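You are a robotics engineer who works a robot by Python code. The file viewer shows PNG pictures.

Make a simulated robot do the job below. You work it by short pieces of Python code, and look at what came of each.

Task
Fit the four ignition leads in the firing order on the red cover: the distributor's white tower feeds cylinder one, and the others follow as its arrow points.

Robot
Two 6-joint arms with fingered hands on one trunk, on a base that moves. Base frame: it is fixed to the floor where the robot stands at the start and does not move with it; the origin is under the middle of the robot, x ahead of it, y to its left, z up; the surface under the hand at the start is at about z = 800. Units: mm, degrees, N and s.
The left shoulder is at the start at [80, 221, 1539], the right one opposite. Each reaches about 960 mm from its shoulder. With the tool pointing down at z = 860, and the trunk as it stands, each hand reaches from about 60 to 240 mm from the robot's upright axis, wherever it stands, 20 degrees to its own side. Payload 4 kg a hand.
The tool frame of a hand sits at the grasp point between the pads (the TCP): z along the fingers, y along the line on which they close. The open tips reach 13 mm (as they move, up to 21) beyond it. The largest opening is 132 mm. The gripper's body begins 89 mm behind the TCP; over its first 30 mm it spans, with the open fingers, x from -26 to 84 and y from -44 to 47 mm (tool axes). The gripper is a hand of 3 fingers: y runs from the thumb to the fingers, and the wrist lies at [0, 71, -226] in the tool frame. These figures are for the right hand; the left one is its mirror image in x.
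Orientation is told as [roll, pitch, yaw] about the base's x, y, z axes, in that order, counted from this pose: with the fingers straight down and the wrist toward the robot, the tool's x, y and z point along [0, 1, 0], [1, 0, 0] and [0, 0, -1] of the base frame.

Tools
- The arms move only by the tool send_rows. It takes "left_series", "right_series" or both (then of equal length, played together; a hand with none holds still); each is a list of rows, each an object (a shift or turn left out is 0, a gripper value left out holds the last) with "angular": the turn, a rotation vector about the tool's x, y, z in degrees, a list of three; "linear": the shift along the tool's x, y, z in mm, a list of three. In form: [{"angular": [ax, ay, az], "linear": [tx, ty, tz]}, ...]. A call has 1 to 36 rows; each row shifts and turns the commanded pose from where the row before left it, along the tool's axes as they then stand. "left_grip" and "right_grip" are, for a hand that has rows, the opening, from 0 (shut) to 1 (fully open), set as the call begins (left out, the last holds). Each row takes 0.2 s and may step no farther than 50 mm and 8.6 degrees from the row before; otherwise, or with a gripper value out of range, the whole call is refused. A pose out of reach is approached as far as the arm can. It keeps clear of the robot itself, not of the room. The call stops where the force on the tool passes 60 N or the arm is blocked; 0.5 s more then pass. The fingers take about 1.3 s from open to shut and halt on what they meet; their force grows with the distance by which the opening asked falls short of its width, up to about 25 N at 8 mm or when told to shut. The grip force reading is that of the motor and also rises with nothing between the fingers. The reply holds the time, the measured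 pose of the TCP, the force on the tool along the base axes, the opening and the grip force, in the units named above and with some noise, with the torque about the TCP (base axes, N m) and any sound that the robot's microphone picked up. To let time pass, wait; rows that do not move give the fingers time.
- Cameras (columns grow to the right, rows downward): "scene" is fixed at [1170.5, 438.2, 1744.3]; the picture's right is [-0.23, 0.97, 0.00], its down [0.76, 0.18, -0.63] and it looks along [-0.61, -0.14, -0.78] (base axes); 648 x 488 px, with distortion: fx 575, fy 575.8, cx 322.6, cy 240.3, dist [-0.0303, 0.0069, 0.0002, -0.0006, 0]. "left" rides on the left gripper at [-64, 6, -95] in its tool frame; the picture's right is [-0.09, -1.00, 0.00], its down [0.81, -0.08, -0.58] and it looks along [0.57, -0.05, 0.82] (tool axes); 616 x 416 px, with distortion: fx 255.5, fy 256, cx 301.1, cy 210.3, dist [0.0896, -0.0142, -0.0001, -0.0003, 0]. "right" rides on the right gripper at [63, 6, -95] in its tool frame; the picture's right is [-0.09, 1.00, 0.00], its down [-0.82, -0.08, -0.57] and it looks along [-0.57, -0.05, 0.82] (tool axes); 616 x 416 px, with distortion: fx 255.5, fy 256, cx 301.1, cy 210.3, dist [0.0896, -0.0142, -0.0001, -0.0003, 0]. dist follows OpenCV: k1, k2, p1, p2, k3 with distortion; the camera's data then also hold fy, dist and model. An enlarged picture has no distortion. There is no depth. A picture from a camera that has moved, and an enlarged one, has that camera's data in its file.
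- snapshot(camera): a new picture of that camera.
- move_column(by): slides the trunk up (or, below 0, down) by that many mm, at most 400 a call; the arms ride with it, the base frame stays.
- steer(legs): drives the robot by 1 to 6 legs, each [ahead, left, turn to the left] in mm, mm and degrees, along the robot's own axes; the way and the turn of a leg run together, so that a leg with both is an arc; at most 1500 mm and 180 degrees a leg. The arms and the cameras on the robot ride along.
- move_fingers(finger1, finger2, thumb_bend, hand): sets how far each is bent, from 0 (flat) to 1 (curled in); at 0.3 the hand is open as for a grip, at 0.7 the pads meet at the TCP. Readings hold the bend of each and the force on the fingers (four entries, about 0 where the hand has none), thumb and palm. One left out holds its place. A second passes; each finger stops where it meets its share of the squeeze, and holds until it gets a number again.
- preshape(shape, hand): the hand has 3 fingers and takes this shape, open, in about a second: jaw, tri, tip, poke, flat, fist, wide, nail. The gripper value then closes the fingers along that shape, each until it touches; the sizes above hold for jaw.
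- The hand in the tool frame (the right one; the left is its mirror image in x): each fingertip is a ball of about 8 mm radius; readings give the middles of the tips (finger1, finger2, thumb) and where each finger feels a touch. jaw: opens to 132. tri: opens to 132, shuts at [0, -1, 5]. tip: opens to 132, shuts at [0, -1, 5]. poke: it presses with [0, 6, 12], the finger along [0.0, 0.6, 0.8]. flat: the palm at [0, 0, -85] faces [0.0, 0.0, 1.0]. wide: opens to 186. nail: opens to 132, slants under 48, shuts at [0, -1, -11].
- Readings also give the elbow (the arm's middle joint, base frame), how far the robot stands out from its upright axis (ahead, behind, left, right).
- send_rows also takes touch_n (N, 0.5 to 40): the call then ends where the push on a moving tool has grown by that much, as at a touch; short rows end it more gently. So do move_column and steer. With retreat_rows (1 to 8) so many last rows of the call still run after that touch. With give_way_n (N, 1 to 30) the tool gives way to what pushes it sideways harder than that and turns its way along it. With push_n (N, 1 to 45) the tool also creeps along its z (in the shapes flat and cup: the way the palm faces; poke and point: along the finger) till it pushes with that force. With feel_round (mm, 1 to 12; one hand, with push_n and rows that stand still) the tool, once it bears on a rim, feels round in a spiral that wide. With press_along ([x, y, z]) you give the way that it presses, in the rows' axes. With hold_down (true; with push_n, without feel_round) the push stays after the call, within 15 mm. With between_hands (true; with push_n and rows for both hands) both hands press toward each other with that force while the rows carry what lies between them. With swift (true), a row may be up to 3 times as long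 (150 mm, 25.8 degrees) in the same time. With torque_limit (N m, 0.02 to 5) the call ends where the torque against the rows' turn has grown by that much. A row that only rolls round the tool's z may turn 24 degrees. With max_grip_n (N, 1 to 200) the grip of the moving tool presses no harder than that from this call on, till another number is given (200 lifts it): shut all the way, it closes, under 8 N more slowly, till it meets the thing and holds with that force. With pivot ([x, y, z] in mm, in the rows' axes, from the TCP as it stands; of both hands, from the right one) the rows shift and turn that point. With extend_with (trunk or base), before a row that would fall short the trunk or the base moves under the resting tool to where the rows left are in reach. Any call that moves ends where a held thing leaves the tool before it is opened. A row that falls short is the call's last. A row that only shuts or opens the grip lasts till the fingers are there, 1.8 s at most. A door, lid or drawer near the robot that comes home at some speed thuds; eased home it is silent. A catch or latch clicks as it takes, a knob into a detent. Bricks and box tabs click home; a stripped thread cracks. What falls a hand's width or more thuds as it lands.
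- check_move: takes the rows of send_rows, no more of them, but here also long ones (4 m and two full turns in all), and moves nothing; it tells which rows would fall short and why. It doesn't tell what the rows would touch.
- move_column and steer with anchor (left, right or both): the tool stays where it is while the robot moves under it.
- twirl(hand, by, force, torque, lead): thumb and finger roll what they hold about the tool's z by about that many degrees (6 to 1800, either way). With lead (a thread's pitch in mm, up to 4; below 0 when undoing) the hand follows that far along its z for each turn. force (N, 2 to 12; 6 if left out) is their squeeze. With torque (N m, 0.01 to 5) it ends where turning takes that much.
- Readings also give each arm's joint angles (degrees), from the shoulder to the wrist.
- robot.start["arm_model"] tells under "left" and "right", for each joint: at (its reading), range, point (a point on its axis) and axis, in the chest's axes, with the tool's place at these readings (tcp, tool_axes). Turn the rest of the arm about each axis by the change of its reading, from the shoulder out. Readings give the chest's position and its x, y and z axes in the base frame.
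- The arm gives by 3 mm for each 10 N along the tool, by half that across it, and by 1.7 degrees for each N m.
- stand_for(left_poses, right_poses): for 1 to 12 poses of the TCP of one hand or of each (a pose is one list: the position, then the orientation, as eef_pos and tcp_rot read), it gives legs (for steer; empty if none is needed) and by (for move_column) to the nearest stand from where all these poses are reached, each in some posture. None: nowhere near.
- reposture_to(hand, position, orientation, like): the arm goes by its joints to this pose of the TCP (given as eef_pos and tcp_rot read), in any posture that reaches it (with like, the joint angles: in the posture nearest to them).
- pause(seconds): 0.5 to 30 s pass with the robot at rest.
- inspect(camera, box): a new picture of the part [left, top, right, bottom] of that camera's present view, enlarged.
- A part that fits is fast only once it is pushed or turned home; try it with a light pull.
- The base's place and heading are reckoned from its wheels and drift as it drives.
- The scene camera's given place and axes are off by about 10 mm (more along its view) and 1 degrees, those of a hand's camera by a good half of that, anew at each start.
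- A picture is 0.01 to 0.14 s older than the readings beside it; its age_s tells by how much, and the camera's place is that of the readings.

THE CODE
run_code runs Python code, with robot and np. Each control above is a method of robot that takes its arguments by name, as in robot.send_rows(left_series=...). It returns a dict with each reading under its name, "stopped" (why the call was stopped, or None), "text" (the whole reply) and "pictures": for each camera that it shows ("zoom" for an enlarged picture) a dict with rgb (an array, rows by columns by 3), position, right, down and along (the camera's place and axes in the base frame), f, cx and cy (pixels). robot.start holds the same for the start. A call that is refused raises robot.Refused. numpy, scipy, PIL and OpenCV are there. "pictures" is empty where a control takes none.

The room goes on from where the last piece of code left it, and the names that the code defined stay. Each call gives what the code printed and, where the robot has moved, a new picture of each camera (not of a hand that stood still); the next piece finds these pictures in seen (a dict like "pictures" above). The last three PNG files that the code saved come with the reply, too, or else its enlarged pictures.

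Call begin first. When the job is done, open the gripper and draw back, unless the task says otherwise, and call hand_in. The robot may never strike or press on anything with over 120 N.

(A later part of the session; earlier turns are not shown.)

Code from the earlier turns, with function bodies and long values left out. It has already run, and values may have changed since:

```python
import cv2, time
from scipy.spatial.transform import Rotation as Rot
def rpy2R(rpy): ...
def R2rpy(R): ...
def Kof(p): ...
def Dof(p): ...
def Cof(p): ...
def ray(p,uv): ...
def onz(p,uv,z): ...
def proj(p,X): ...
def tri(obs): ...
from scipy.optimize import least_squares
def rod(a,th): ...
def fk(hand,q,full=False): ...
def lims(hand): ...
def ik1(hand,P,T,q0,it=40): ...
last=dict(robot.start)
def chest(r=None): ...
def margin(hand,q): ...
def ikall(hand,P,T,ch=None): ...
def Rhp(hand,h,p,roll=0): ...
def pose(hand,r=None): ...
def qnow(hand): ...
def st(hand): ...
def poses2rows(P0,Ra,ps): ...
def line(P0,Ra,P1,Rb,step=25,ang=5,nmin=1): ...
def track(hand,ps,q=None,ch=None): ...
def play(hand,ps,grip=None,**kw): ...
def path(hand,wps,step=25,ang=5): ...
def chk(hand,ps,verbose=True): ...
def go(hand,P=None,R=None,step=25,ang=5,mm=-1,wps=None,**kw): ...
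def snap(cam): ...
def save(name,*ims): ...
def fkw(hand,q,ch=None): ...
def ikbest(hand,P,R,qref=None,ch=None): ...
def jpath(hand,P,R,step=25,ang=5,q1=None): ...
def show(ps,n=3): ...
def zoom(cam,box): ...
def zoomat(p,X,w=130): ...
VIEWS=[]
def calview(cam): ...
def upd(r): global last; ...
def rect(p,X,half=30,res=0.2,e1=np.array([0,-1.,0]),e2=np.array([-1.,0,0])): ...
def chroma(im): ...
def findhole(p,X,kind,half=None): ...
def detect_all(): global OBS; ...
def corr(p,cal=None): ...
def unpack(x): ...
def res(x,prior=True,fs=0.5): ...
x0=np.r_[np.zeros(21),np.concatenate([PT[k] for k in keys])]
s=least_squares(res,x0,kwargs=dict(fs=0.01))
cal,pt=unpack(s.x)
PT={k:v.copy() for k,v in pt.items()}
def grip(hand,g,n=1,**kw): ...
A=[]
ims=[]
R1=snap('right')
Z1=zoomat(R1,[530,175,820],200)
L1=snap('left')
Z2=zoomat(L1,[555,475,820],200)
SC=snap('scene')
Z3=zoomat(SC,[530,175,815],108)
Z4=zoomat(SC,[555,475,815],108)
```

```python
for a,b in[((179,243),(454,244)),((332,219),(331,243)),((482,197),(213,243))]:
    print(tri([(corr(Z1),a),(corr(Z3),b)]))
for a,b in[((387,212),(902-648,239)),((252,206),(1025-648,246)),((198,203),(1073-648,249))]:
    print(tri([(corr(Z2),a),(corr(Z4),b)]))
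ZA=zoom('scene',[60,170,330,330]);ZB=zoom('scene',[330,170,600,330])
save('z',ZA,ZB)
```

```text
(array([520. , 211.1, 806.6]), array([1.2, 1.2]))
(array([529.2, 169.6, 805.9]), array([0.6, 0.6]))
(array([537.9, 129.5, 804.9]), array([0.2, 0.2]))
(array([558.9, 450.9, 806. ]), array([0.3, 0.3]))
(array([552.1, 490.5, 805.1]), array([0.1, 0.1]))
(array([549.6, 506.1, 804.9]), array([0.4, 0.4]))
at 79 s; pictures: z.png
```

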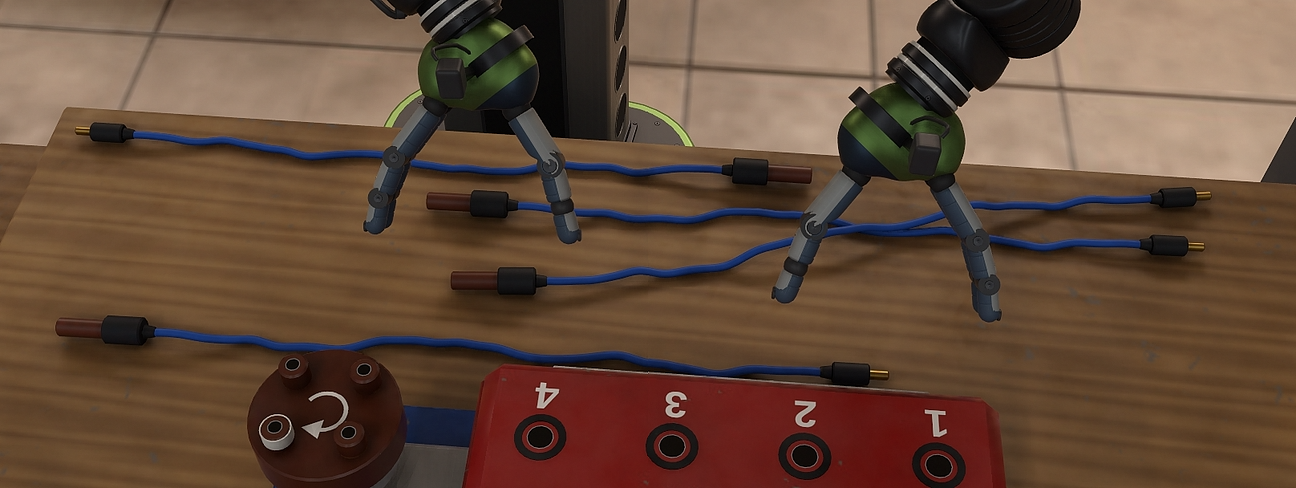

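```python
def Rz(a):
    a=np.radians(a);c,s=np.cos(a),np.sin(a);return np.array([[c,-s,0],[s,c,0],[0,0,1.]])
def Ry(a):
    a=np.radians(a);c,s=np.cos(a),np.sin(a);return np.array([[c,0,s],[0,1,0],[-s,0,c]])
GEO={}
for h in('left','right'):
    p,T0,pts,axs=fk(h,np.zeros(6),True);GEO[h]=dict(T0=T0,sh=pts[1],w=T0.T@(pts[4]-p),a=(pts[2]-pts[1])[[0,2]],b=(pts[4]-pts[2])[[0,2]],s=1 if h=='left' else -1,L=lims(h))
def aik(hand,P,R,ch):
    g=GEO[hand];c,C=ch;P=C.T@(np.array(P,float)-c);R=C.T@R
    w=P+R@g['w']-g['sh'];r=np.hypot(w[0],w[1]);t1=np.degrees(np.arctan2(w[1],w[0]))
    la,lb=np.linalg.norm(g['a']),np.linalg.norm(g['b']);D=np.hypot(r,w[2])
    ce=(D*D-la*la-lb*lb)/(2*la*lb)
    if abs(ce)>1:return []
    e=np.arccos(ce);aa=np.arctan2(g['a'][0],-g['a'][1]);ab=np.arctan2(g['b'][0],-g['b'][1])
    ua=np.arctan2(r,-w[2])-np.arctan2(lb*np.sin(e),la+lb*np.cos(e))
    q2=np.degrees(ua-aa);q3=np.degrees(ua+e-ab)-q2
    M=(Rz(t1)@Ry(-q2-q3)).T@R@g['T0'].T
    b=np.degrees(np.arccos(np.clip(M[2,2],-1,1)));a=np.degrees(np.arctan2(M[1,2],M[0,2]));cc=np.degrees(np.arctan2(M[2,1],-M[2,0]))
    s=g['s'];wr=lambda x:(x+180)%360-180
    return [np.array([s*t1,q2,q3,wr(s*a),-b,wr(s*cc)]),np.array([s*t1,q2,q3,wr(s*a+180),b,wr(s*cc+180)])]
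def mg(hand,q):
    L=GEO[hand]['L'];m=np.minimum(q-L[:,0],L[:,1]-q);m[2]=min(q[2]-20,147-q[2]);return min(m.min(),abs(q[4])-5)
for h in('left','right'): print(aik(h,*pose(h),chest()),qnow(h))
SPEC={'boot':[(-17,17,12.),(17,57,7.7)],'pin':[(-15,15,9.),(15,31,4.)]}
def sil(p,c,u,kind,parts=(0,1)):
    o=np.array(p['position']);X=[];N=[]
    for pi,(s0,s1,r) in enumerate(SPEC[kind]):
        if pi not in parts:continue
        v=o-c;w=v-(v@u)*u;d=np.linalg.norm(w);w/=d;n=np.cross(u,w);sp=r/d;cp=np.sqrt(1-sp*sp)
        lo=s0+2.5
        if pi==1:
            ca=(o-c-u*s0)@u
            if ca<0: lo=s0+1.5+np.sqrt(SPEC[kind][0][2]**2-r*r)*(-ca)/d
        for s in np.linspace(lo,s1-2.5,10):
            for sg in(1,-1):
                nn=sg*cp*n+sp*w;X.append(c+u*s+r*nn);N.append(nn)
        for s,sg in(((s0,-1),(s1,1)) if pi==0 else((s1,1),)):
            facing=((o-c-u*s)@u)*sg>0
            if pi==0: phis=[-55,-45,45,55] if (facing or sg<0) else [-50,-35,-20,0,20,35,50]
            else: phis=[-40,-25,-10,10,25,40]
            for ph in phis:
                nn=np.sin(np.radians(ph))*n+np.cos(np.radians(ph))*w*(-1 if facing else 1)
                X.append(c+u*s+(r-0.9)*nn);N.append(u*sg)
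    return np.array(X),np.array(N)
from scipy.ndimage import map_coordinates,gaussian_filter
def feat(p):
    if '_f' not in p:
        im=p['rgb'].astype(np.float32);s=im.sum(2)+20
        p['_f']=np.stack([gaussian_filter(a,1.2) for a in(np.log(s),4*(im[...,0]-im[...,1])/s,4*(im[...,1]-im[...,2])/s)])
    return p['_f']
def fitplug(pics,c,u,kind,sig=(5,5,5),sigu=6,ranges=(4,3,2,1.5,1,1),Rp=None,parts=(0,1),sigv=None):
    c0=np.array(c,float);u0=np.array(u,float);u0/=np.linalg.norm(u0);Rp=np.eye(3) if Rp is None else Rp
    e1=np.cross(u0,[0,0,1.]) if abs(u0[2])<0.8 else np.cross(u0,[1.,0,0]);e1/=np.linalg.norm(e1);e2=np.cross(u0,e1)
    def un(x):
        v=u0+np.radians(x[3])*e1+np.radians(x[4])*e2;return c0+Rp@x[:3],v/np.linalg.norm(v)
    x=np.zeros(5)
    for rg in ranges:
        c,u=un(x);T=[]
        for p in pics:
            X,N=sil(p,c,u,kind,parts);a=proj(p,X);b=proj(p,X+N)-a;b/=np.linalg.norm(b,axis=1)[:,None]+1e-9
            k=p['f']/((c-p['position'])@p['along']);ts=np.linspace(-rg,rg,41)*k
            pts=a[:,None]+b[:,None]*ts[None,:,None];F=feat(p);dd=max(1,0.2*k)
            sm=lambda q:np.stack([map_coordinates(f,[q[...,1],q[...,0]],order=1,mode='nearest') for f in F])
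            G=np.linalg.norm(sm(pts+b[:,None]*dd)-sm(pts-b[:,None]*dd),axis=0)*np.exp(-0.5*(ts/(1.3*rg*k))**2)
            j=G.argmax(1);g=G.max(1);T.append((p,pts[np.arange(len(a)),j],b,k,np.clip(g/0.15,0,1)))
        def rs(x):
            c,u=un(x);e=[]
            for p,t,b,k,w in T: e.append(w*((proj(p,sil(p,c,u,kind,parts)[0])-t)*b).sum(1)/k/0.4)
            e=np.concatenate(e);sc=max(1,rg/1.2);e=np.sign(e)*sc*np.sqrt(np.log1p((e/sc)**2))
            return np.r_[e*0.6,x[:3]/np.array(sig),x[3]/sigu,x[4]/(sigv or sigu)]
        try: x=least_squares(rs,x,diff_step=None,max_nfev=15).x
        except ValueError: pass
    return un(x)
def draw(p,c,u,kind,pts=None):
    im=np.ascontiguousarray(p['rgb']).copy()
    if c is not None:
        for a in proj(p,sil(p,c,u,kind)[0]): cv2.circle(im,(int(round(a[0])),int(round(a[1]))),1,(0,255,0),-1)
    if pts is not None:
        for a in proj(p,pts): cv2.drawMarker(im,(int(round(a[0])),int(round(a[1]))),(255,255,0),cv2.MARKER_CROSS,9,1)
    return im
def dirv(a): return np.array([np.cos(np.radians(a)),np.sin(np.radians(a)),0])
def ang(u): return np.degrees(np.arctan2(u[1],u[0])),np.degrees(np.arcsin(u[2]))
P1=[corr(Z1),corr(Z3)];c,u=fitplug(P1,[525,186,807],dirv(-78),'boot');print(c,ang(u));im1=[draw(p,c,u,'boot')[:416] for p in P1]
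P2=[corr(Z2),corr(Z4)];c,u=fitplug(P2,[555,476,805],dirv(99),'pin');print(c,ang(u));im2=[draw(p,c,u,'pin')[:416] for p in P2]
save('z',np.vstack([np.hstack(im1),np.hstack(im2)]))
for n,uv in dict(A_pin=(107,133),A_boot=(751,172),B_boot=(490,204),C_boot=(517,281),D_boot=(124,331),D_pin=(851,374),B_pin=(1170,245),C_pin=(1177,198)).items():
    print(n,onz(corr(ZA),uv,806) if uv[0]<648 else onz(corr(ZB),(uv[0]-648,uv[1]),806))
for uv in [(86,194),(611,226)]: print(onz(corr(SC),uv,795))
```

```text
[array([ 44.2,  11.7,  87. ,  54.4, -94.2,  45.1]), array([  44.2,   11.7,   87. , -125.6,   94.2, -134.9])] [ 44.5  11.   88.   54.3 -94.5  45.2]
[array([-40.6,  12.1,  86.5,  22.4, -47.8, 100. ]), array([ -40.6,   12.1,   86.5, -157.6,   47.8,  -80. ])] [-40.7  11.6  87.2  21.7 -48.1 100.5]
[525.6 185.9 805.4] (np.float64(-77.4023269718058), np.float64(0.04730749716640054))
[554.9 475.2 803.5] (np.float64(98.74785264340262), np.float64(-0.6312267804192574))
A_pin [ 448.1 -235.3  806. ]
A_boot [360.3 358.8 806. ]
B_boot [450.  138.2 806. ]
C_boot [526.6 185.4 806. ]
D_boot [ 649.9 -118.9  806. ]
D_pin [555.9 475.7 806. ]
B_pin [361.  729.7 806. ]
C_pin [304.7 736.5 806. ]
[ 421.2 -298.2  795. ]
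[250.1 869.2 795. ]
at 79 s; pictures: z.png
```

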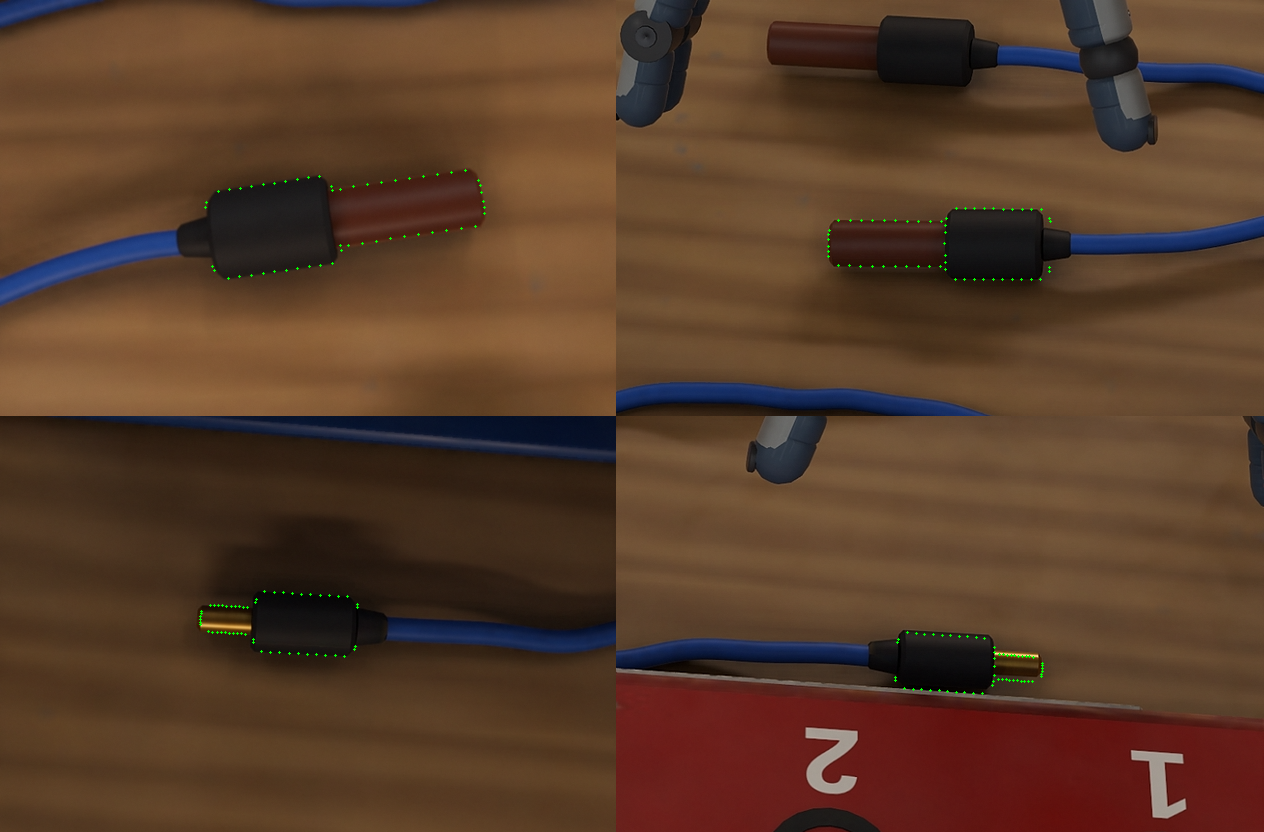

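```python
SPEC['boot']=[(-16,16,12.),(16,56,7.7)]
EN=np.array([np.cos(np.radians(8.3)),np.sin(np.radians(8.3)),0]);ET=np.array([-EN[1],EN[0],0]);EDGE=np.array([421.2,-298.2,0])@EN
print(EDGE)
def standxy(s,d): return EN*(EDGE-d)+ET*s
def chs(s,d,hd,cz):
    b=standxy(s,d);C=Rz(hd);return b+C@np.array([4,1,0])+np.array([0,0,cz]),C
CZ=np.arange(1250,1590,30)
def bestz(hand,poses,s,d,hd,br=0):
    best=(-99,None,None)
    for cz in CZ:
        ch=chs(s,d,hd,cz);m=99
        for P,R in poses:
            q=aik(hand,P,R,ch)
            if not q: m=-99;break
            m=min(m,mg(hand,q[br]))
        if m>best[0]:best=(m,cz,q[br].round())
    return best
def search(hand,pick,hp,pp,ins,his,pi,ds=(340,400),hds=(8.3,),top=4,br=0):
    out=[]
    for d in ds:
      for hd in hds:
        for s in range(-600,701,50):
            R=Rhp(hand,hp,pp);a=bestz(hand,[(pick+np.array([0,0,90]),R),(pick,R)],s,d,hd,br)
            if a[0]<0:continue
            for hi in his:
                R=Rhp(hand,hi,pi);b=bestz(hand,[(ins+np.array([0,0,70]),R),(ins,R)],s,d,hd,br)
                out.append((round(min(a[0],b[0]),1),round(a[0]+b[0]),s,d,hd,hi,a[1:],b[1:]))
    out.sort(key=lambda o:(-o[0],-o[1]))
    for o in out[:top]:print('  ',o)
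up=lambda z:np.array([0,0,z])
for name,pk,hp,tg in(('D',[650,-119,808],98,'c4'),('A',[360,359,808],-86,'c3'),('C',[526,186,808],102,'c2'),('B',[450,138,808],100,'c1')):
    for hand in('left','right'):
        print(name,hand);search(hand,np.array(pk),hp,80,PT[tg]+up(19),(-20,8,35),10,ds=(340,),hds=(-15,8.3,30),top=3)
```

```text
373.74124321735974
D left
   (np.float64(35.5), 85, -100, 340, -15, 8, (np.int64(1490), array([ -18.,   19.,   56.,  -40.,  -55., -125.])), (np.int64(1490), array([ 48.,   5.,  70.,  89., -65.,  -7.])))
   (np.float64(34.8), 81, 0, 340, -15, 8, (np.int64(1400), array([ -26.,   29.,   56.,  -38.,  -68., -125.])), (np.int64(1430), array([ 33.,  -3.,  89.,  84., -51.,   7.])))
   (np.float64(34.7), 87, -50, 340, -15, 8, (np.int64(1430), array([ -22.,   23.,   61.,  -38.,  -65., -128.])), (np.int64(1460), array([ 41.,   0.,  80.,  87., -58.,   0.])))
D right
A left
   (np.float64(12.6), 54, 500, 340, -15, -20, (np.int64(1580), array([-26.,  21.,  36.,  34., -84.,  30.])), (np.int64(1250), array([ -8.,  18.,  93.,  56., -47.,  45.])))
   (np.float64(12.6), 35, 500, 340, -15, 8, (np.int64(1580), array([-26.,  21.,  36.,  34., -84.,  30.])), (np.int64(1250), array([-21.,  20.,  90.,  -8., -28., 104.])))
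   (np.float64(12.6), 26, 500, 340, -15, 35, (np.int64(1580), array([-26.,  21.,  36.,  34., -84.,  30.])), (np.int64(1250), array([-30.,  32.,  71., -64., -44., 159.])))
A right
   (np.float64(43.2), 87, 300, 340, 30, 35, (np.int64(1580), array([ -34.,  -10.,   76.,  -46.,  -60., -102.])), (np.int64(1490), array([ 27.,   9.,  64.,  88., -71.,  -9.])))
   (np.float64(43.0), 90, 300, 340, 8.3, 35, (np.int64(1550), array([ -50.,    0.,   71.,  -44.,  -60., -111.])), (np.int64(1400), array([ -1.,  18.,  68.,  83., -66.,   5.])))
   (np.float64(41.6), 89, 350, 340, 8.3, 35, (np.int64(1580), array([ -44.,   -3.,   69.,  -46.,  -52., -111.])), (np.int64(1400), array([  5.,  18.,  68.,  83., -72.,   4.])))
C left
   (np.float64(43.0), 93, 150, 340, -15, 8, (np.int64(1550), array([ -19.,    6.,   65.,  -43.,  -54., -117.])), (np.int64(1460), array([ 38.,  -1.,  81.,  87., -55.,   0.])))
   (np.float64(42.1), 85, 200, 340, -15, 8, (np.int64(1520), array([ -24.,    9.,   65.,  -42.,  -60., -116.])), (np.int64(1430), array([ 30.,  -3.,  89.,  84., -47.,   8.])))
   (np.float64(40.8), 92, 100, 340, -15, 8, (np.int64(1580), array([ -13.,    3.,   62.,  -45.,  -46., -117.])), (np.int64(1460), array([ 45.,   2.,  78.,  87., -62.,  -1.])))
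C right
   (np.float64(1.1), 26, -50, 340, 30, 35, (np.int64(1520), array([-13.,  37.,  21.,  26., -91.,  20.])), (np.int64(1250), array([-23.,  33.,  69.,  50., -30.,  47.])))
   (np.float64(1.1), 16, -50, 340, 30, 8, (np.int64(1520), array([-13.,  37.,  21.,  26., -91.,  20.])), (np.int64(1250), array([-33.,  40.,  57., -43., -20., 140.])))
   (np.float64(0.2), 40, 100, 340, 30, 35, (np.int64(1580), array([  3.,  27.,  27.,  17., -91.,   6.])), (np.int64(1250), array([-10.,  18.,  93.,  55., -45.,  46.])))
B left
   (np.float64(41.7), 89, 150, 340, -15, 8, (np.int64(1580), array([ -32.,    3.,   62.,  -47.,  -58., -103.])), (np.int64(1490), array([ 50.,   6.,  68.,  88., -67.,  -8.])))
   (np.float64(41.5), 91, 100, 340, 8.3, 8, (np.int64(1520), array([ -46.,    7.,   68.,  -41.,  -59., -119.])), (np.int64(1400), array([ 23.,  14.,  72.,  83., -63.,   7.])))
   (np.float64(41.3), 90, 100, 340, -15, 8, (np.int64(1580), array([ -27.,   -3.,   69.,  -46.,  -55., -108.])), (np.int64(1490), array([ 56.,  11.,  62.,  87., -73.,  -9.])))
B right
   (np.float64(7.0), 21, -50, 340, 30, 35, (np.int64(1580), array([-15.,  20.,  39.,  29., -90.,  23.])), (np.int64(1250), array([-28.,  47.,  43.,  64., -19.,  32.])))
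   (np.float64(3.2), 24, 0, 340, 30, 35, (np.int64(1580), array([ -9.,  13.,  49.,  26., -95.,  20.])), (np.int64(1250), array([-25.,  38.,  60.,  53., -26.,  44.])))
   (np.float64(3.2), 15, 0, 340, 30, 8, (np.int64(1580), array([ -9.,  13.,  49.,  26., -95.,  20.])), (np.int64(1250), array([-35.,  48.,  43., -63., -18., 161.])))
at 79 s; pictures: none, as the robot has not moved
```

```python
def search(hand,pick,hp,pp,ins,his,pi,ds=(340,400),hds=(8.3,),top=4,br=0,bi=0,ss=range(-600,701,50)):
    out=[]
    for d in ds:
      for hd in hds:
        for s in ss:
            R=Rhp(hand,hp,pp);a=bestz(hand,[(pick+up(90),R),(pick,R)],s,d,hd,br)
            if a[0]<0:continue
            for hi in his:
                R=Rhp(hand,hi,pi);b=bestz(hand,[(ins+up(70),R),(ins,R)],s,d,hd,bi)
                if b[0]<0:continue
                out.append((int(min(a[0],b[0])),int(a[0]+b[0]),s,d,hd,hi,int(a[1]),a[2].astype(int).tolist(),int(b[1]),b[2].astype(int).tolist()))
    out.sort(key=lambda o:(-o[0],-o[1]))
    for o in out[:top]:print('  ',o)
for name,pk,hp,tg,hand in(('D',[650,-119,808],98,'c4','left'),('A',[360,359,808],-86,'c3','right'),('C',[526,186,808],102,'c2','left'),('B',[450,138,808],100,'c1','left')):
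    for hd in(-10,8.3):
        print(name,hand);search(hand,np.array(pk),hp,80,PT[tg]+up(19),(0,8,20),10,ds=(370,),hds=(hd,),top=3,br=1)
```

```text
D left
   (19, 68, 50, 370, -10, 0, 1310, [-32, 45, 44, 142, 71, 53], 1400, [22, 5, 85, 81, -53, 12])
   (19, 59, 50, 370, -10, 8, 1310, [-32, 45, 44, 142, 71, 53], 1340, [18, 3, 98, 68, -44, 30])
   (19, 49, 50, 370, -10, 20, 1310, [-32, 45, 44, 142, 71, 53], 1280, [11, 3, 107, 40, -35, 59])
D left
   (17, 69, 0, 370, 8.3, 0, 1250, [-45, 53, 38, 144, 70, 47], 1310, [5, 15, 86, 73, -57, 26])
   (17, 61, 0, 370, 8.3, 8, 1250, [-45, 53, 38, 144, 70, 47], 1280, [2, 14, 94, 63, -49, 38])
   (17, 51, 0, 370, 8.3, 20, 1250, [-45, 53, 38, 144, 70, 47], 1250, [-4, 14, 99, 41, -39, 58])
A right
   (22, 57, 200, 370, -10, 20, 1490, [-67, 24, 49, 137, 61, 67], 1250, [-35, 34, 68, 63, -40, 35])
   (22, 52, 150, 370, -10, 20, 1460, [-71, 31, 44, 137, 64, 69], 1250, [-40, 37, 63, 62, -35, 35])
   (22, 47, 100, 370, -10, 20, 1400, [-74, 36, 45, 139, 71, 67], 1250, [-44, 41, 55, 63, -30, 33])
A right
   (24, 67, 250, 370, 8.3, 20, 1580, [-51, 14, 48, 132, 54, 79], 1250, [-13, 19, 91, 58, -48, 43])
   (24, 62, 200, 370, 8.3, 20, 1550, [-55, 18, 47, 134, 59, 78], 1250, [-18, 21, 88, 55, -43, 45])
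   (24, 55, 250, 370, 8.3, 8, 1580, [-51, 14, 48, 132, 54, 79], 1250, [-18, 18, 92, 40, -36, 59])
C left
   (23, 60, 400, 370, -10, 0, 1310, [-39, 41, 52, 140, 81, 60], 1250, [-1, 11, 103, 47, -43, 54])
   (23, 53, 400, 370, -10, 8, 1310, [-39, 41, 52, 140, 81, 60], 1250, [-5, 11, 103, 31, -36, 68])
   (23, 48, 400, 370, -10, 20, 1310, [-39, 41, 52, 140, 81, 60], 1250, [-11, 12, 101, -1, -31, 97])
C left
   (21, 59, 350, 370, 8.3, 0, 1280, [-52, 47, 46, 141, 77, 56], 1250, [-15, 19, 91, 54, -43, 47])
   (21, 51, 350, 370, 8.3, 8, 1280, [-52, 47, 46, 141, 77, 56], 1250, [-19, 19, 92, 40, -35, 59])
   (21, 44, 350, 370, 8.3, 20, 1280, [-52, 47, 46, 141, 77, 56], 1250, [-24, 20, 90, 10, -28, 87])
B left
   (24, 76, 200, 370, -10, 8, 1550, [-37, 14, 53, 134, 59, 75], 1430, [35, 6, 78, 85, -57, 5])
   (24, 75, 250, 370, -10, 0, 1520, [-40, 20, 50, 135, 63, 75], 1430, [32, 7, 77, 85, -62, 4])
   (24, 74, 150, 370, -10, 8, 1580, [-32, 10, 53, 132, 53, 75], 1430, [41, 9, 75, 85, -63, 3])
B left
   (23, 68, 350, 370, 8.3, 0, 1310, [-60, 42, 49, 140, 80, 61], 1250, [-4, 17, 94, 61, -52, 41])
   (23, 61, 350, 370, 8.3, 8, 1310, [-60, 42, 49, 140, 80, 61], 1250, [-8, 16, 96, 51, -43, 50])
   (23, 50, 350, 370, 8.3, 20, 1310, [-60, 42, 49, 140, 80, 61], 1250, [-14, 15, 96, 28, -33, 71])
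at 79 s; pictures: none, as the robot has not moved
```

```python
def nt(X): X=np.array(X);return np.stack([X@EN,X@ET,X[...,2]],-1)
print('wall base',nt(onz(corr(VIEWS[1][0]),(300,57),794)))
for z in(880,920,960,1000): print(z,nt(onz(corr(SC),(300,475),z)),nt(onz(corr(VIEWS[13][0]),(300,97),z)),nt(onz(corr(VIEWS[13][0]),(300,67),z)))
print({k:nt(v) for k,v in PT.items()})
print('cover',[nt(onz(corr(VIEWS[1][0]),uv,932)) for uv in[(113,73),(419,76),(433,146),(150,157)]])
OFF={'R':np.eye(3),'t':np.zeros(3)}   # true = R@odo+t
BOX={'table':([374,-1500,0],[1000,830,794]),'cover':([712,112,794],[828,475,936]),'dist':([700,-45,794],[805,62,941]),'wall':([900,-1500,794],[1100,900,1010]),'stand':([680,-900,794],[950,-380,1100])}
def handpts(hand,w=24):
    s=1 if hand=='right' else -1;a=w/2+8;k=49+(w-21)*0.22;pts=[]
    for x in(-12,12): pts+=[(x,a,5,8.5),(x,(a+k)/2+4,-18,10),(x,k,-45,12),(x,30,-90,14)]
    pts+=[(0,-a,4,8.5),(0,-(a+k)/2,-23,10),(0,-k,-50,13),(0,-20,-110,30),(0,20,-110,30),(s*66,6,-102,22),(0,26,-172,48),(0,71,-226,62)]
    return np.array(pts,float)
def clear(hand,ps,w=None,ch=None,Q=None,skip=()):
    w=last[hand+'_grip_width'] if w is None else w;H=handpts(hand,w);best={};ch=ch or chest()
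    for i,(P,R) in enumerate(ps):
        X=P+H[:,:3]@R.T;rad=H[:,3];q=aik(hand,P,R,ch)
        if q:
            pts=fk(hand,q[0],True)[2];e=ch[0]+ch[1]@pts[2];wr=X[-1]
            X=np.vstack([X,e,(e+wr)/2,(e+3*wr)/4]);rad=np.r_[rad,70,55,55]
        Y=nt(X@OFF['R'].T+OFF['t'])
        for n,(lo,hi) in BOX.items():
            if n in skip:continue
            d=np.linalg.norm(np.maximum(np.maximum(lo-Y,Y-hi),0),axis=1)-rad
            if d.min()<best.get(n,(1e9,))[0]:best[n]=(round(d.min()),i,int(d.argmin()))
    return best
def jp(hand,qs,step=25,ang=5,dq=7,q0=None,ch=None):
    ch=ch or chest()
    if q0 is None:
        s=aik(hand,*pose(hand),ch);qn=qnow(hand);q0=min(s,key=lambda q:np.abs(q-qn).sum()) if s else qn
        if np.abs(q0-qn).max()>15:q0=qn
    ps=[];Pp,Rp=fkw(hand,q0,ch)
    for q1 in qs:
        q1=np.array(q1,float);ts=np.linspace(0,1,301);tl=0
        for t in ts[1:]:
            p,r=fkw(hand,q0+(q1-q0)*t,ch)
            if t==1 or np.linalg.norm(p-Pp)>step or np.degrees(Rot.from_matrix(Rp.T@r).magnitude())>ang or np.abs(q1-q0).max()*(t-tl)>dq:
                ps.append((p,r));Pp,Rp=p,r;tl=t
        q0=q1
    return ps
QPARK=[30,-15,135,75,-45,30]
print(fkw('right',QPARK),fkw('left',QPARK))
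ps=path('right',[([520,100,1030],Rhp('right',8,35))]);chk('right',ps);print(clear('right',ps))
```

```text
wall base [1005.6  241.9  794. ]
880 [976.3 207.7 880. ] [1061.7  159.1  880. ] [1236.3  191.4  880. ]
920 [988.  210.4 920. ] [963.1 137.2 920. ] [1104.5  163.3  920. ]
960 [999.7 213.  960. ] [864.5 115.2 960. ] [972.7 135.2 960. ]
1000 [1011.4  215.7 1000. ] [ 766.    93.3 1000. ] [ 840.9  107.2 1000. ]
{'c1': array([768.9, 430.9, 934.1]), 'c2': array([769.4, 341.2, 934.4]), 'c3': array([769.2, 251.7, 934.9]), 'c4': array([769.2, 162.3, 935. ]), 't1': array([779.6, -17.5, 939.9]), 't2': array([728.9, -17.3, 940.1]), 't3': array([729. ,  33.4, 940.2]), 't4': array([779.6,  33.4, 939.9])}
cover [array([811.9, 465.7, 932. ]), array([810.9, 124.7, 932. ]), array([714.5, 130.7, 932. ]), array([711.3, 422.7, 932. ])]
(array([ 528.3, -384.2, 1259.5]), array([[-0.2, -0.4,  0.9],
       [-0. , -0.9, -0.4],
       [ 1. , -0.1,  0.2]])) (array([ 528.3,  384. , 1259.1]), array([[ 0.2, -0.4,  0.9],
       [-0. ,  0.9,  0.4],
       [-1. , -0.1,  0.2]]))
margin min 33 end 33 maxdq 5 qend [-40.  -3. 114.  16. -49.  97.]
{'table': (133, 0, 0), 'cover': (129, 0, 8), 'dist': (108, 0, 4), 'wall': (308, 0, 4), 'stand': (350, 5, 4)}
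at 79 s; pictures: none, as the robot has not moved
```

```python
BOX['wall']=([960,-1500,794],[1100,900,975])
go('right',[520,100,1030],Rhp('right',8,35))
ps=jp('right',[QPARK]);print(clear('right',ps));play('right',ps);st('right')
go('left',[540,400,1130],Rhp('left',15,25));st('left')
ch=(chest()[0]-up(120),chest()[1])
qh=aik('left',[650,-119,910],Rhp('left',98,80),ch)[1];print(qh)
ps=jp('left',[qh],ch=ch,q0=qnow('left'));show(ps);print(clear('left',ps,ch=ch))
```

```text
{'table': (223, 0, 0), 'cover': (191, 0, 8), 'dist': (168, 2, 8), 'wall': (380, 6, 8), 'stand': (131, 11, 0)}
right P [ 526.4 -385.2 1260.7] rpy [  99.8    6.4 -115.5] F [0.0, 0.8, 0.1] w 131.5 ff 0.1 q [ 31.2 -15.6 135.6  76.3 -45.7  29.4] t 85.9
left P [ 542.5  399.8 1132.3] rpy [-64.8  -0.1 105.4] F [-0.5, 0.3, -0.7] w 131.8 ff 0.1 q [ 38.2  -4.9 128.3  60.6 -81.6  56.5] t 88.1
[-37.2  45.9  56.4 145.7  78.9  41.2]
[[ 562.  390. 1027.    9.    2.   -4.]
 [ 626.  368. 1068.   10.    2.   -2.]
 [ 687.  343. 1105.   10.    2.   -1.]
 [ 742.  318. 1123.   10.    2.   -1.]
 [ 789.  283. 1115.    9.    3.   -1.]
 [ 824.  232. 1082.    9.    3.   -3.]
 [ 836.  167. 1037.    8.    3.   -5.]
 [ 825.  101.  996.    7.    2.   -7.]
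 [ 795.   34.  959.    5.    2.   -8.]
 [ 751.  -28.  932.    3.    2.   -9.]
 [ 692.  -87.  915.    1.    2.  -10.]
 [ 652. -118.  910.   -0.    2.  -10.]]
{'table': (95, 29, 4), 'cover': (48, 17, 0), 'dist': (-8, 22, 0), 'wall': (89, 22, 8), 'stand': (112, 32, 14)}
at 88 s; pictures: scene, right, left
```

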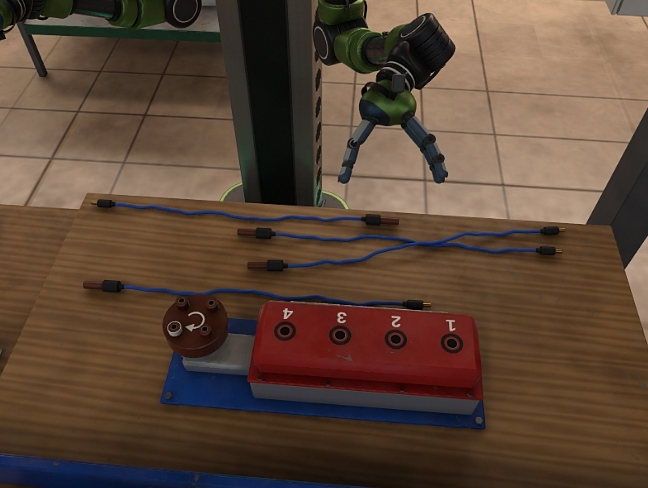

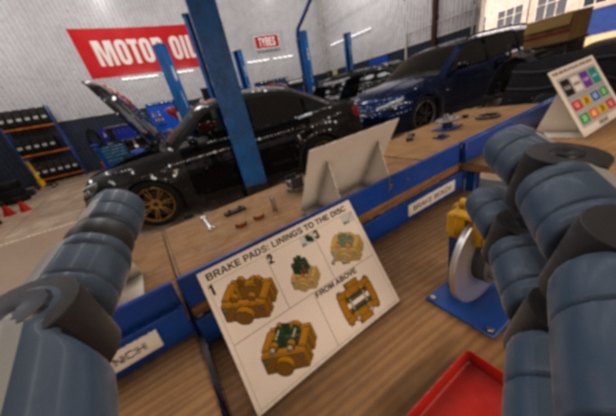

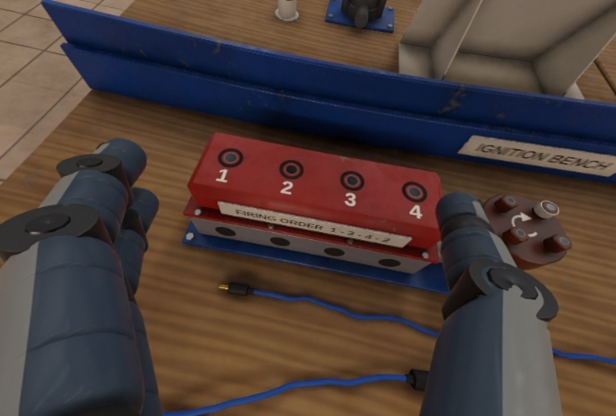

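```python
ch0=chest()
qm=aik('left',[640,30,1160],Rhp('left',85,55),ch)[1];print(qm)
qm=aik('left',[640,30,1040],Rhp('left',85,55),ch)[1];print(qm)
ps=jp('left',[qm]);show(ps);print(clear('left',ps),len(ps))
P0,Ra=pose('left');print(robot.check_move(left_series=poses2rows(P0,Ra,ps)[:36])['text'])
```

```text
[-32.9  50.3  86.9 135.1 102.1  -9.4]
[-32.9  39.6  84.5 136.3  92.6  -0.2]
[[ 563.  394. 1152.    9.    2.   -3.]
 [ 614.  380. 1211.   10.    2.   -1.]
 [ 656.  368. 1272.   10.    3.    1.]
 [ 690.  360. 1320.    9.    4.    2.]
 [ 720.  351. 1337.    8.    6.    1.]
 [ 745.  327. 1318.    7.    7.   -0.]
 [ 757.  280. 1275.    6.    7.   -3.]
 [ 750.  216. 1230.    5.    7.   -5.]
 [ 725.  148. 1194.    4.    6.   -7.]
 [ 684.   82. 1170.    2.    6.   -8.]
 [ 641.   31. 1160.    1.    6.   -8.]
 [ 641.   31. 1160.    1.    6.   -8.]]
{'table': (260, 13, 16), 'cover': (217, 23, 4), 'dist': (201, 25, 4), 'wall': (278, 26, 8), 'stand': (265, 30, 11)} 31
every row is in reach
left fingertips at the last pose, as now bent (base frame): [[566.0, 50.0, 1162.0], [564.0, 30.0, 1148.0], [713.0, 25.0, 1157.0]]
at 88 s; pictures: scene
```

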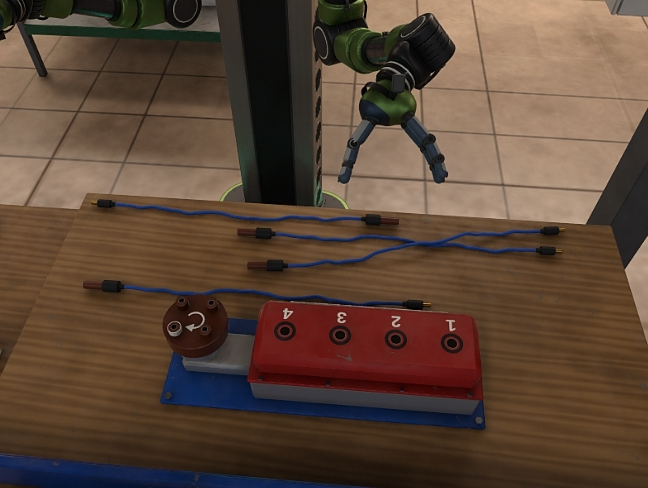

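```python
play('left',ps);st('left')
if qnow('left')[4]>0:
    upd(robot.move_column(by=-130));st('left')
    ps=path('left',[([640,-110,960],Rhp('left',98,78)),([650,-119,880],Rhp('left',98,80))]);print(clear('left',ps),chk('left',ps))
```

```text
left P [ 638.3   30.1 1160.6] rpy [-34.9   0.4 174.5] F [-0.5, -0.8, -0.1] w 131.8 ff 0.2 q [-33.5  38.7  86.6 136.2  93.4  -0.7] t 95.6
left P [ 638.4   29.8 1030.3] rpy [-34.9   0.4 174.5] F [0.2, -0.9, -0.1] w 131.8 ff 0.0 q [-33.5  38.7  86.5 136.2  93.5  -0.7] t 97.8
margin min 18 end 18 maxdq 5 qend [-37.  46.  54. 146.  77.  43.]
{'table': (70, 10, 4), 'cover': (215, 0, 8), 'dist': (83, 0, 8), 'wall': (248, 10, 10), 'stand': (112, 10, 14)} 18.241791055954764
at 98 s; pictures: scene, right, left
```

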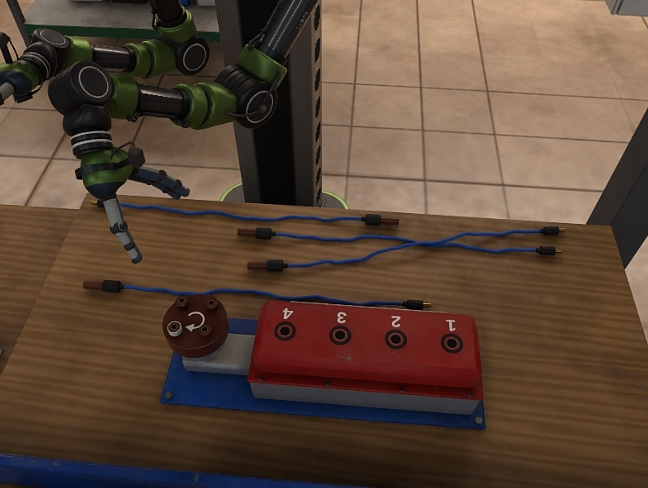

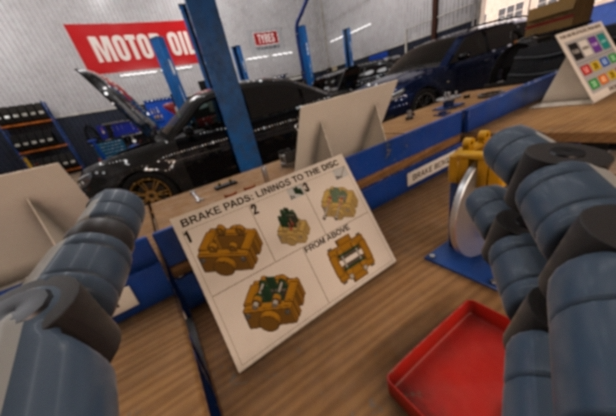

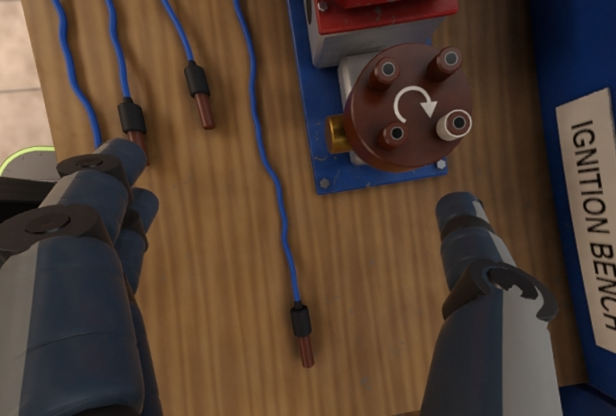

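```python
play('left',ps,grip=0.38);upd(robot.pause(seconds=0.5));st('left')
def look(hand,c,u,kind,scene=True,show=True,w=None,**kw):
    p=snap(hand);c=np.array(c,float);mid=c+np.array(u)*(18 if kind=='boot' else 6)
    d=(mid-corr(p)['position'])@p['along'];w=w or np.clip(255*(130 if kind=='boot' else 100)/d,104,420)
    pics=[corr(zoomat(corr(p),mid,w))]
    if scene:
        s=scorr(snap('scene'));pics.append(scorr(zoomat(s,mid,108)))
    c,u=fitplug(pics,c,u,kind,**kw)
    if show:save('look',*[draw(q,c,u,kind) for q in pics])
    return c,u,pics
def scorr(p):
    q=corr(p);Ri=OFF['R'].T
    q['position']=Ri@(q['position']-OFF['t'])
    for k in('right','down','along'):q[k]=Ri@q[k]
    return q
c,u,pics=look('left',[650,-119,806],dirv(-82),'boot',sig=(5,5,2),ranges=(6,4,3,2,1,1),sigv=2);print(c,ang(u))
```

```text
left P [ 650.6 -118.5  878.7] rpy [ -10.3   -0.2 -172.1] F [0.2, -0.3, -0.4] w 50.2 ff 0.1 q [-37.7  45.3  54.6 145.4  77.5  42.8] t 101.0
[ 650.  -119.9  807.4] (np.float64(-80.64580781816898), np.float64(0.6308981189869788))
at 101 s; pictures: scene, left, look.png
```

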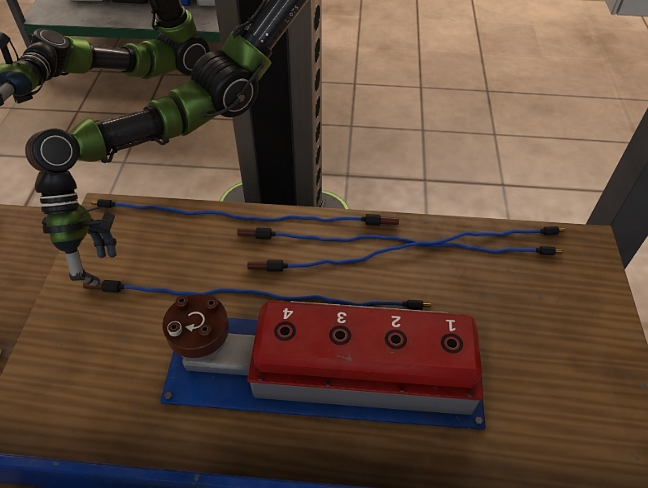

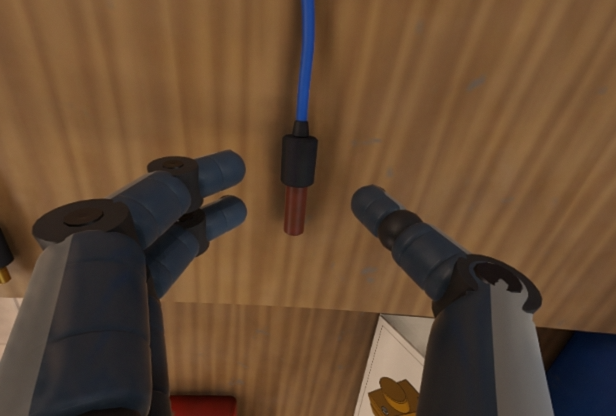

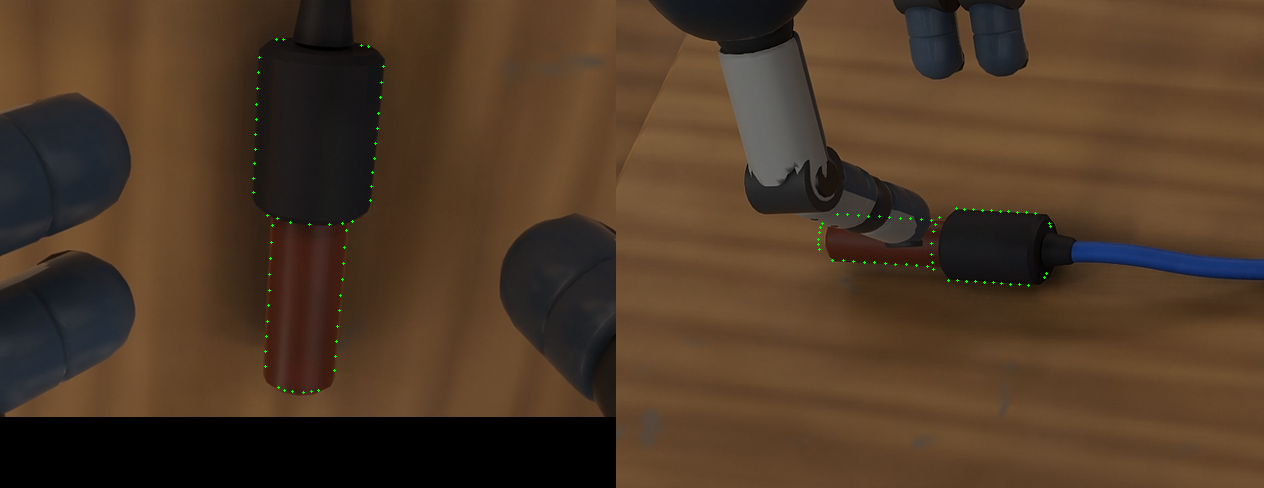

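```python
def fine(hand,P,R=None,tol=0.4,n=3):
    for i in range(n):
        P0,Ra=pose(hand);Rb=Ra if R is None else R
        if np.linalg.norm(P-P0)<tol and np.degrees(Rot.from_matrix(Ra.T@Rb).magnitude())<0.3:break
        go(hand,P,Rb,step=10,ang=3)
def graspPose(hand,c,u,a,shift):
    R=Rhp(hand,ang(u)[0]+180,90-a);uh=dirv(ang(u)[0])
    return np.array(c)-uh*shift-R@np.array([0,0,4.5]),R
def descend(hand,dz,touch=3,step=1.5):
    P,R=pose(hand);return play(hand,line(P,R,P-up(dz),R,step),touch_n=touch)
G,R=graspPose('left',c,u,10,2);print(G)
go('left',G+up(25),R,grip=0.29);fine('left',G+up(10),R);st('left')
r=descend('left',16);st('left');print(last['left_fingertips'],last['left_finger forces'])
c2,u2,pics=look('left',c,u,'boot',scene=False,sig=(5,5,0.5),sigv=0.5);print(c2,ang(u2));P,R=pose('left');print(R.T@(c2-P))
```

```text
[ 649.8 -118.7  811.8]
left P [ 650.  -118.9  823.7] rpy [  -9.6    0.2 -171. ] F [0.4, 0.0, 0.7] w 36.9 ff 0.1 q [-37.6  45.4  45.  143.5  69.8  49.7] t 104.2
STOPPED: stopped in row 7 (left hand): the force on the tool changed by as much as was asked; the commanded pose now lies on the row's line, as far along as the tool got
  >> stopped in row 7 (left hand): the force on the tool changed by as much as was asked; the commanded pose now lies on the row's line, as far along as the tool got
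left P [ 650.4 -119.4  817.7] rpy [  -9.6    0.1 -171. ] F [0.0, 0.4, 1.7] w 37.5 ff 0.0 q [-37.6  45.6  43.6 143.4  68.9  50.4] t 106.1
[[-11.9, 26.7, 4.8], [11.8, 26.9, 4.4], [0.8, -27.7, 4.3]] [0.0, 0.9, 0.0, 0.0, 0.1, 0.1]
[ 649.5 -119.8  807.9] (np.float64(-80.90511413348852), np.float64(0.9795757471777947))
[1.9 0.9 9.6]
at 106 s; pictures: scene, left, look.png
```

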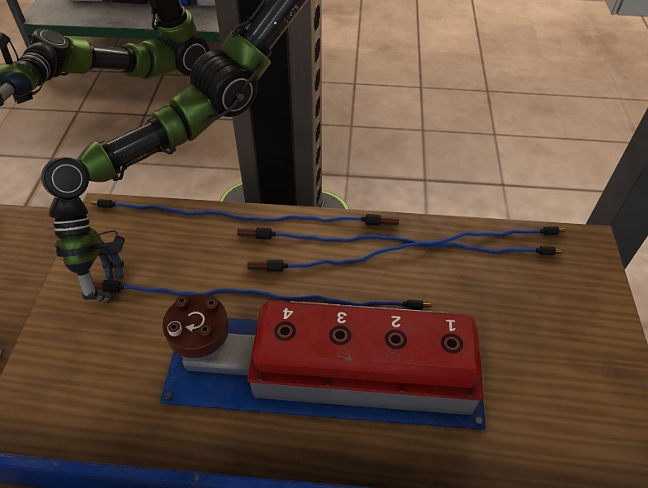

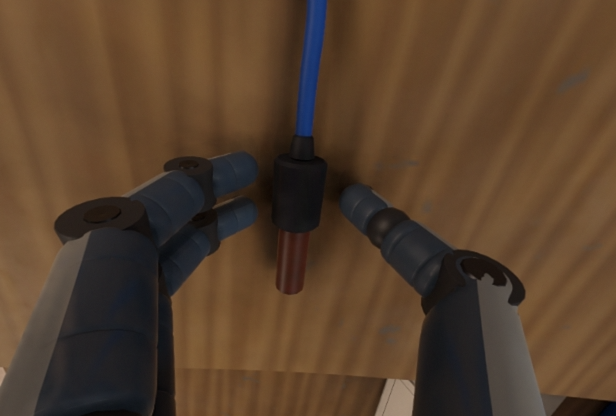

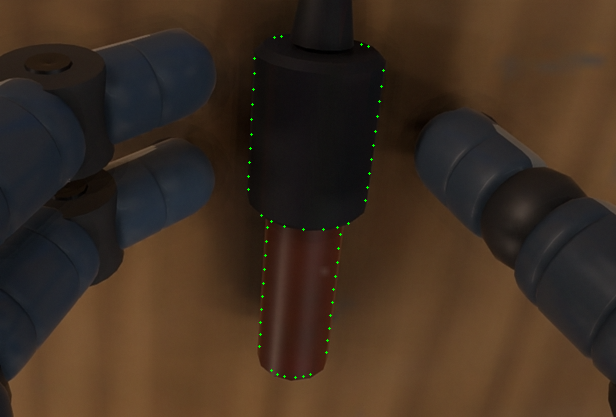

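```python
def tipsW(hand,r=None):
    r=r or last;P,R=pose(hand,r);return P+np.array(r[hand+'_fingertips'])@R.T
def drawtips(p,hand,r=None,rad=8):
    im=np.ascontiguousarray(p['rgb']).copy()
    for X in tipsW(hand,r):
        v=X-p['position'];v/=np.linalg.norm(v);a=np.cross(v,[0,0,1.]);a/=np.linalg.norm(a);b=np.cross(v,a)
        th=np.linspace(0,2*np.pi,24,endpoint=False)
        for q in proj(p,X+rad*(np.cos(th)[:,None]*a+np.sin(th)[:,None]*b)): cv2.circle(im,(int(round(q[0])),int(round(q[1]))),1,(0,255,255),-1)
    return im
s=scorr(snap('scene'));zs=scorr(zoomat(s,c,108))
a=drawtips(pics[0],'left');b=drawtips(zs,'left')
v=VIEWS[1][0];d=drawtips(corr(v),'left',v['r']);v=VIEWS[9][0];e=drawtips(corr(v),'right',v['r'])
save('z',a,b);save('z2',d,e)
```

```text
at 106 s; pictures: z.png, z2.png
```

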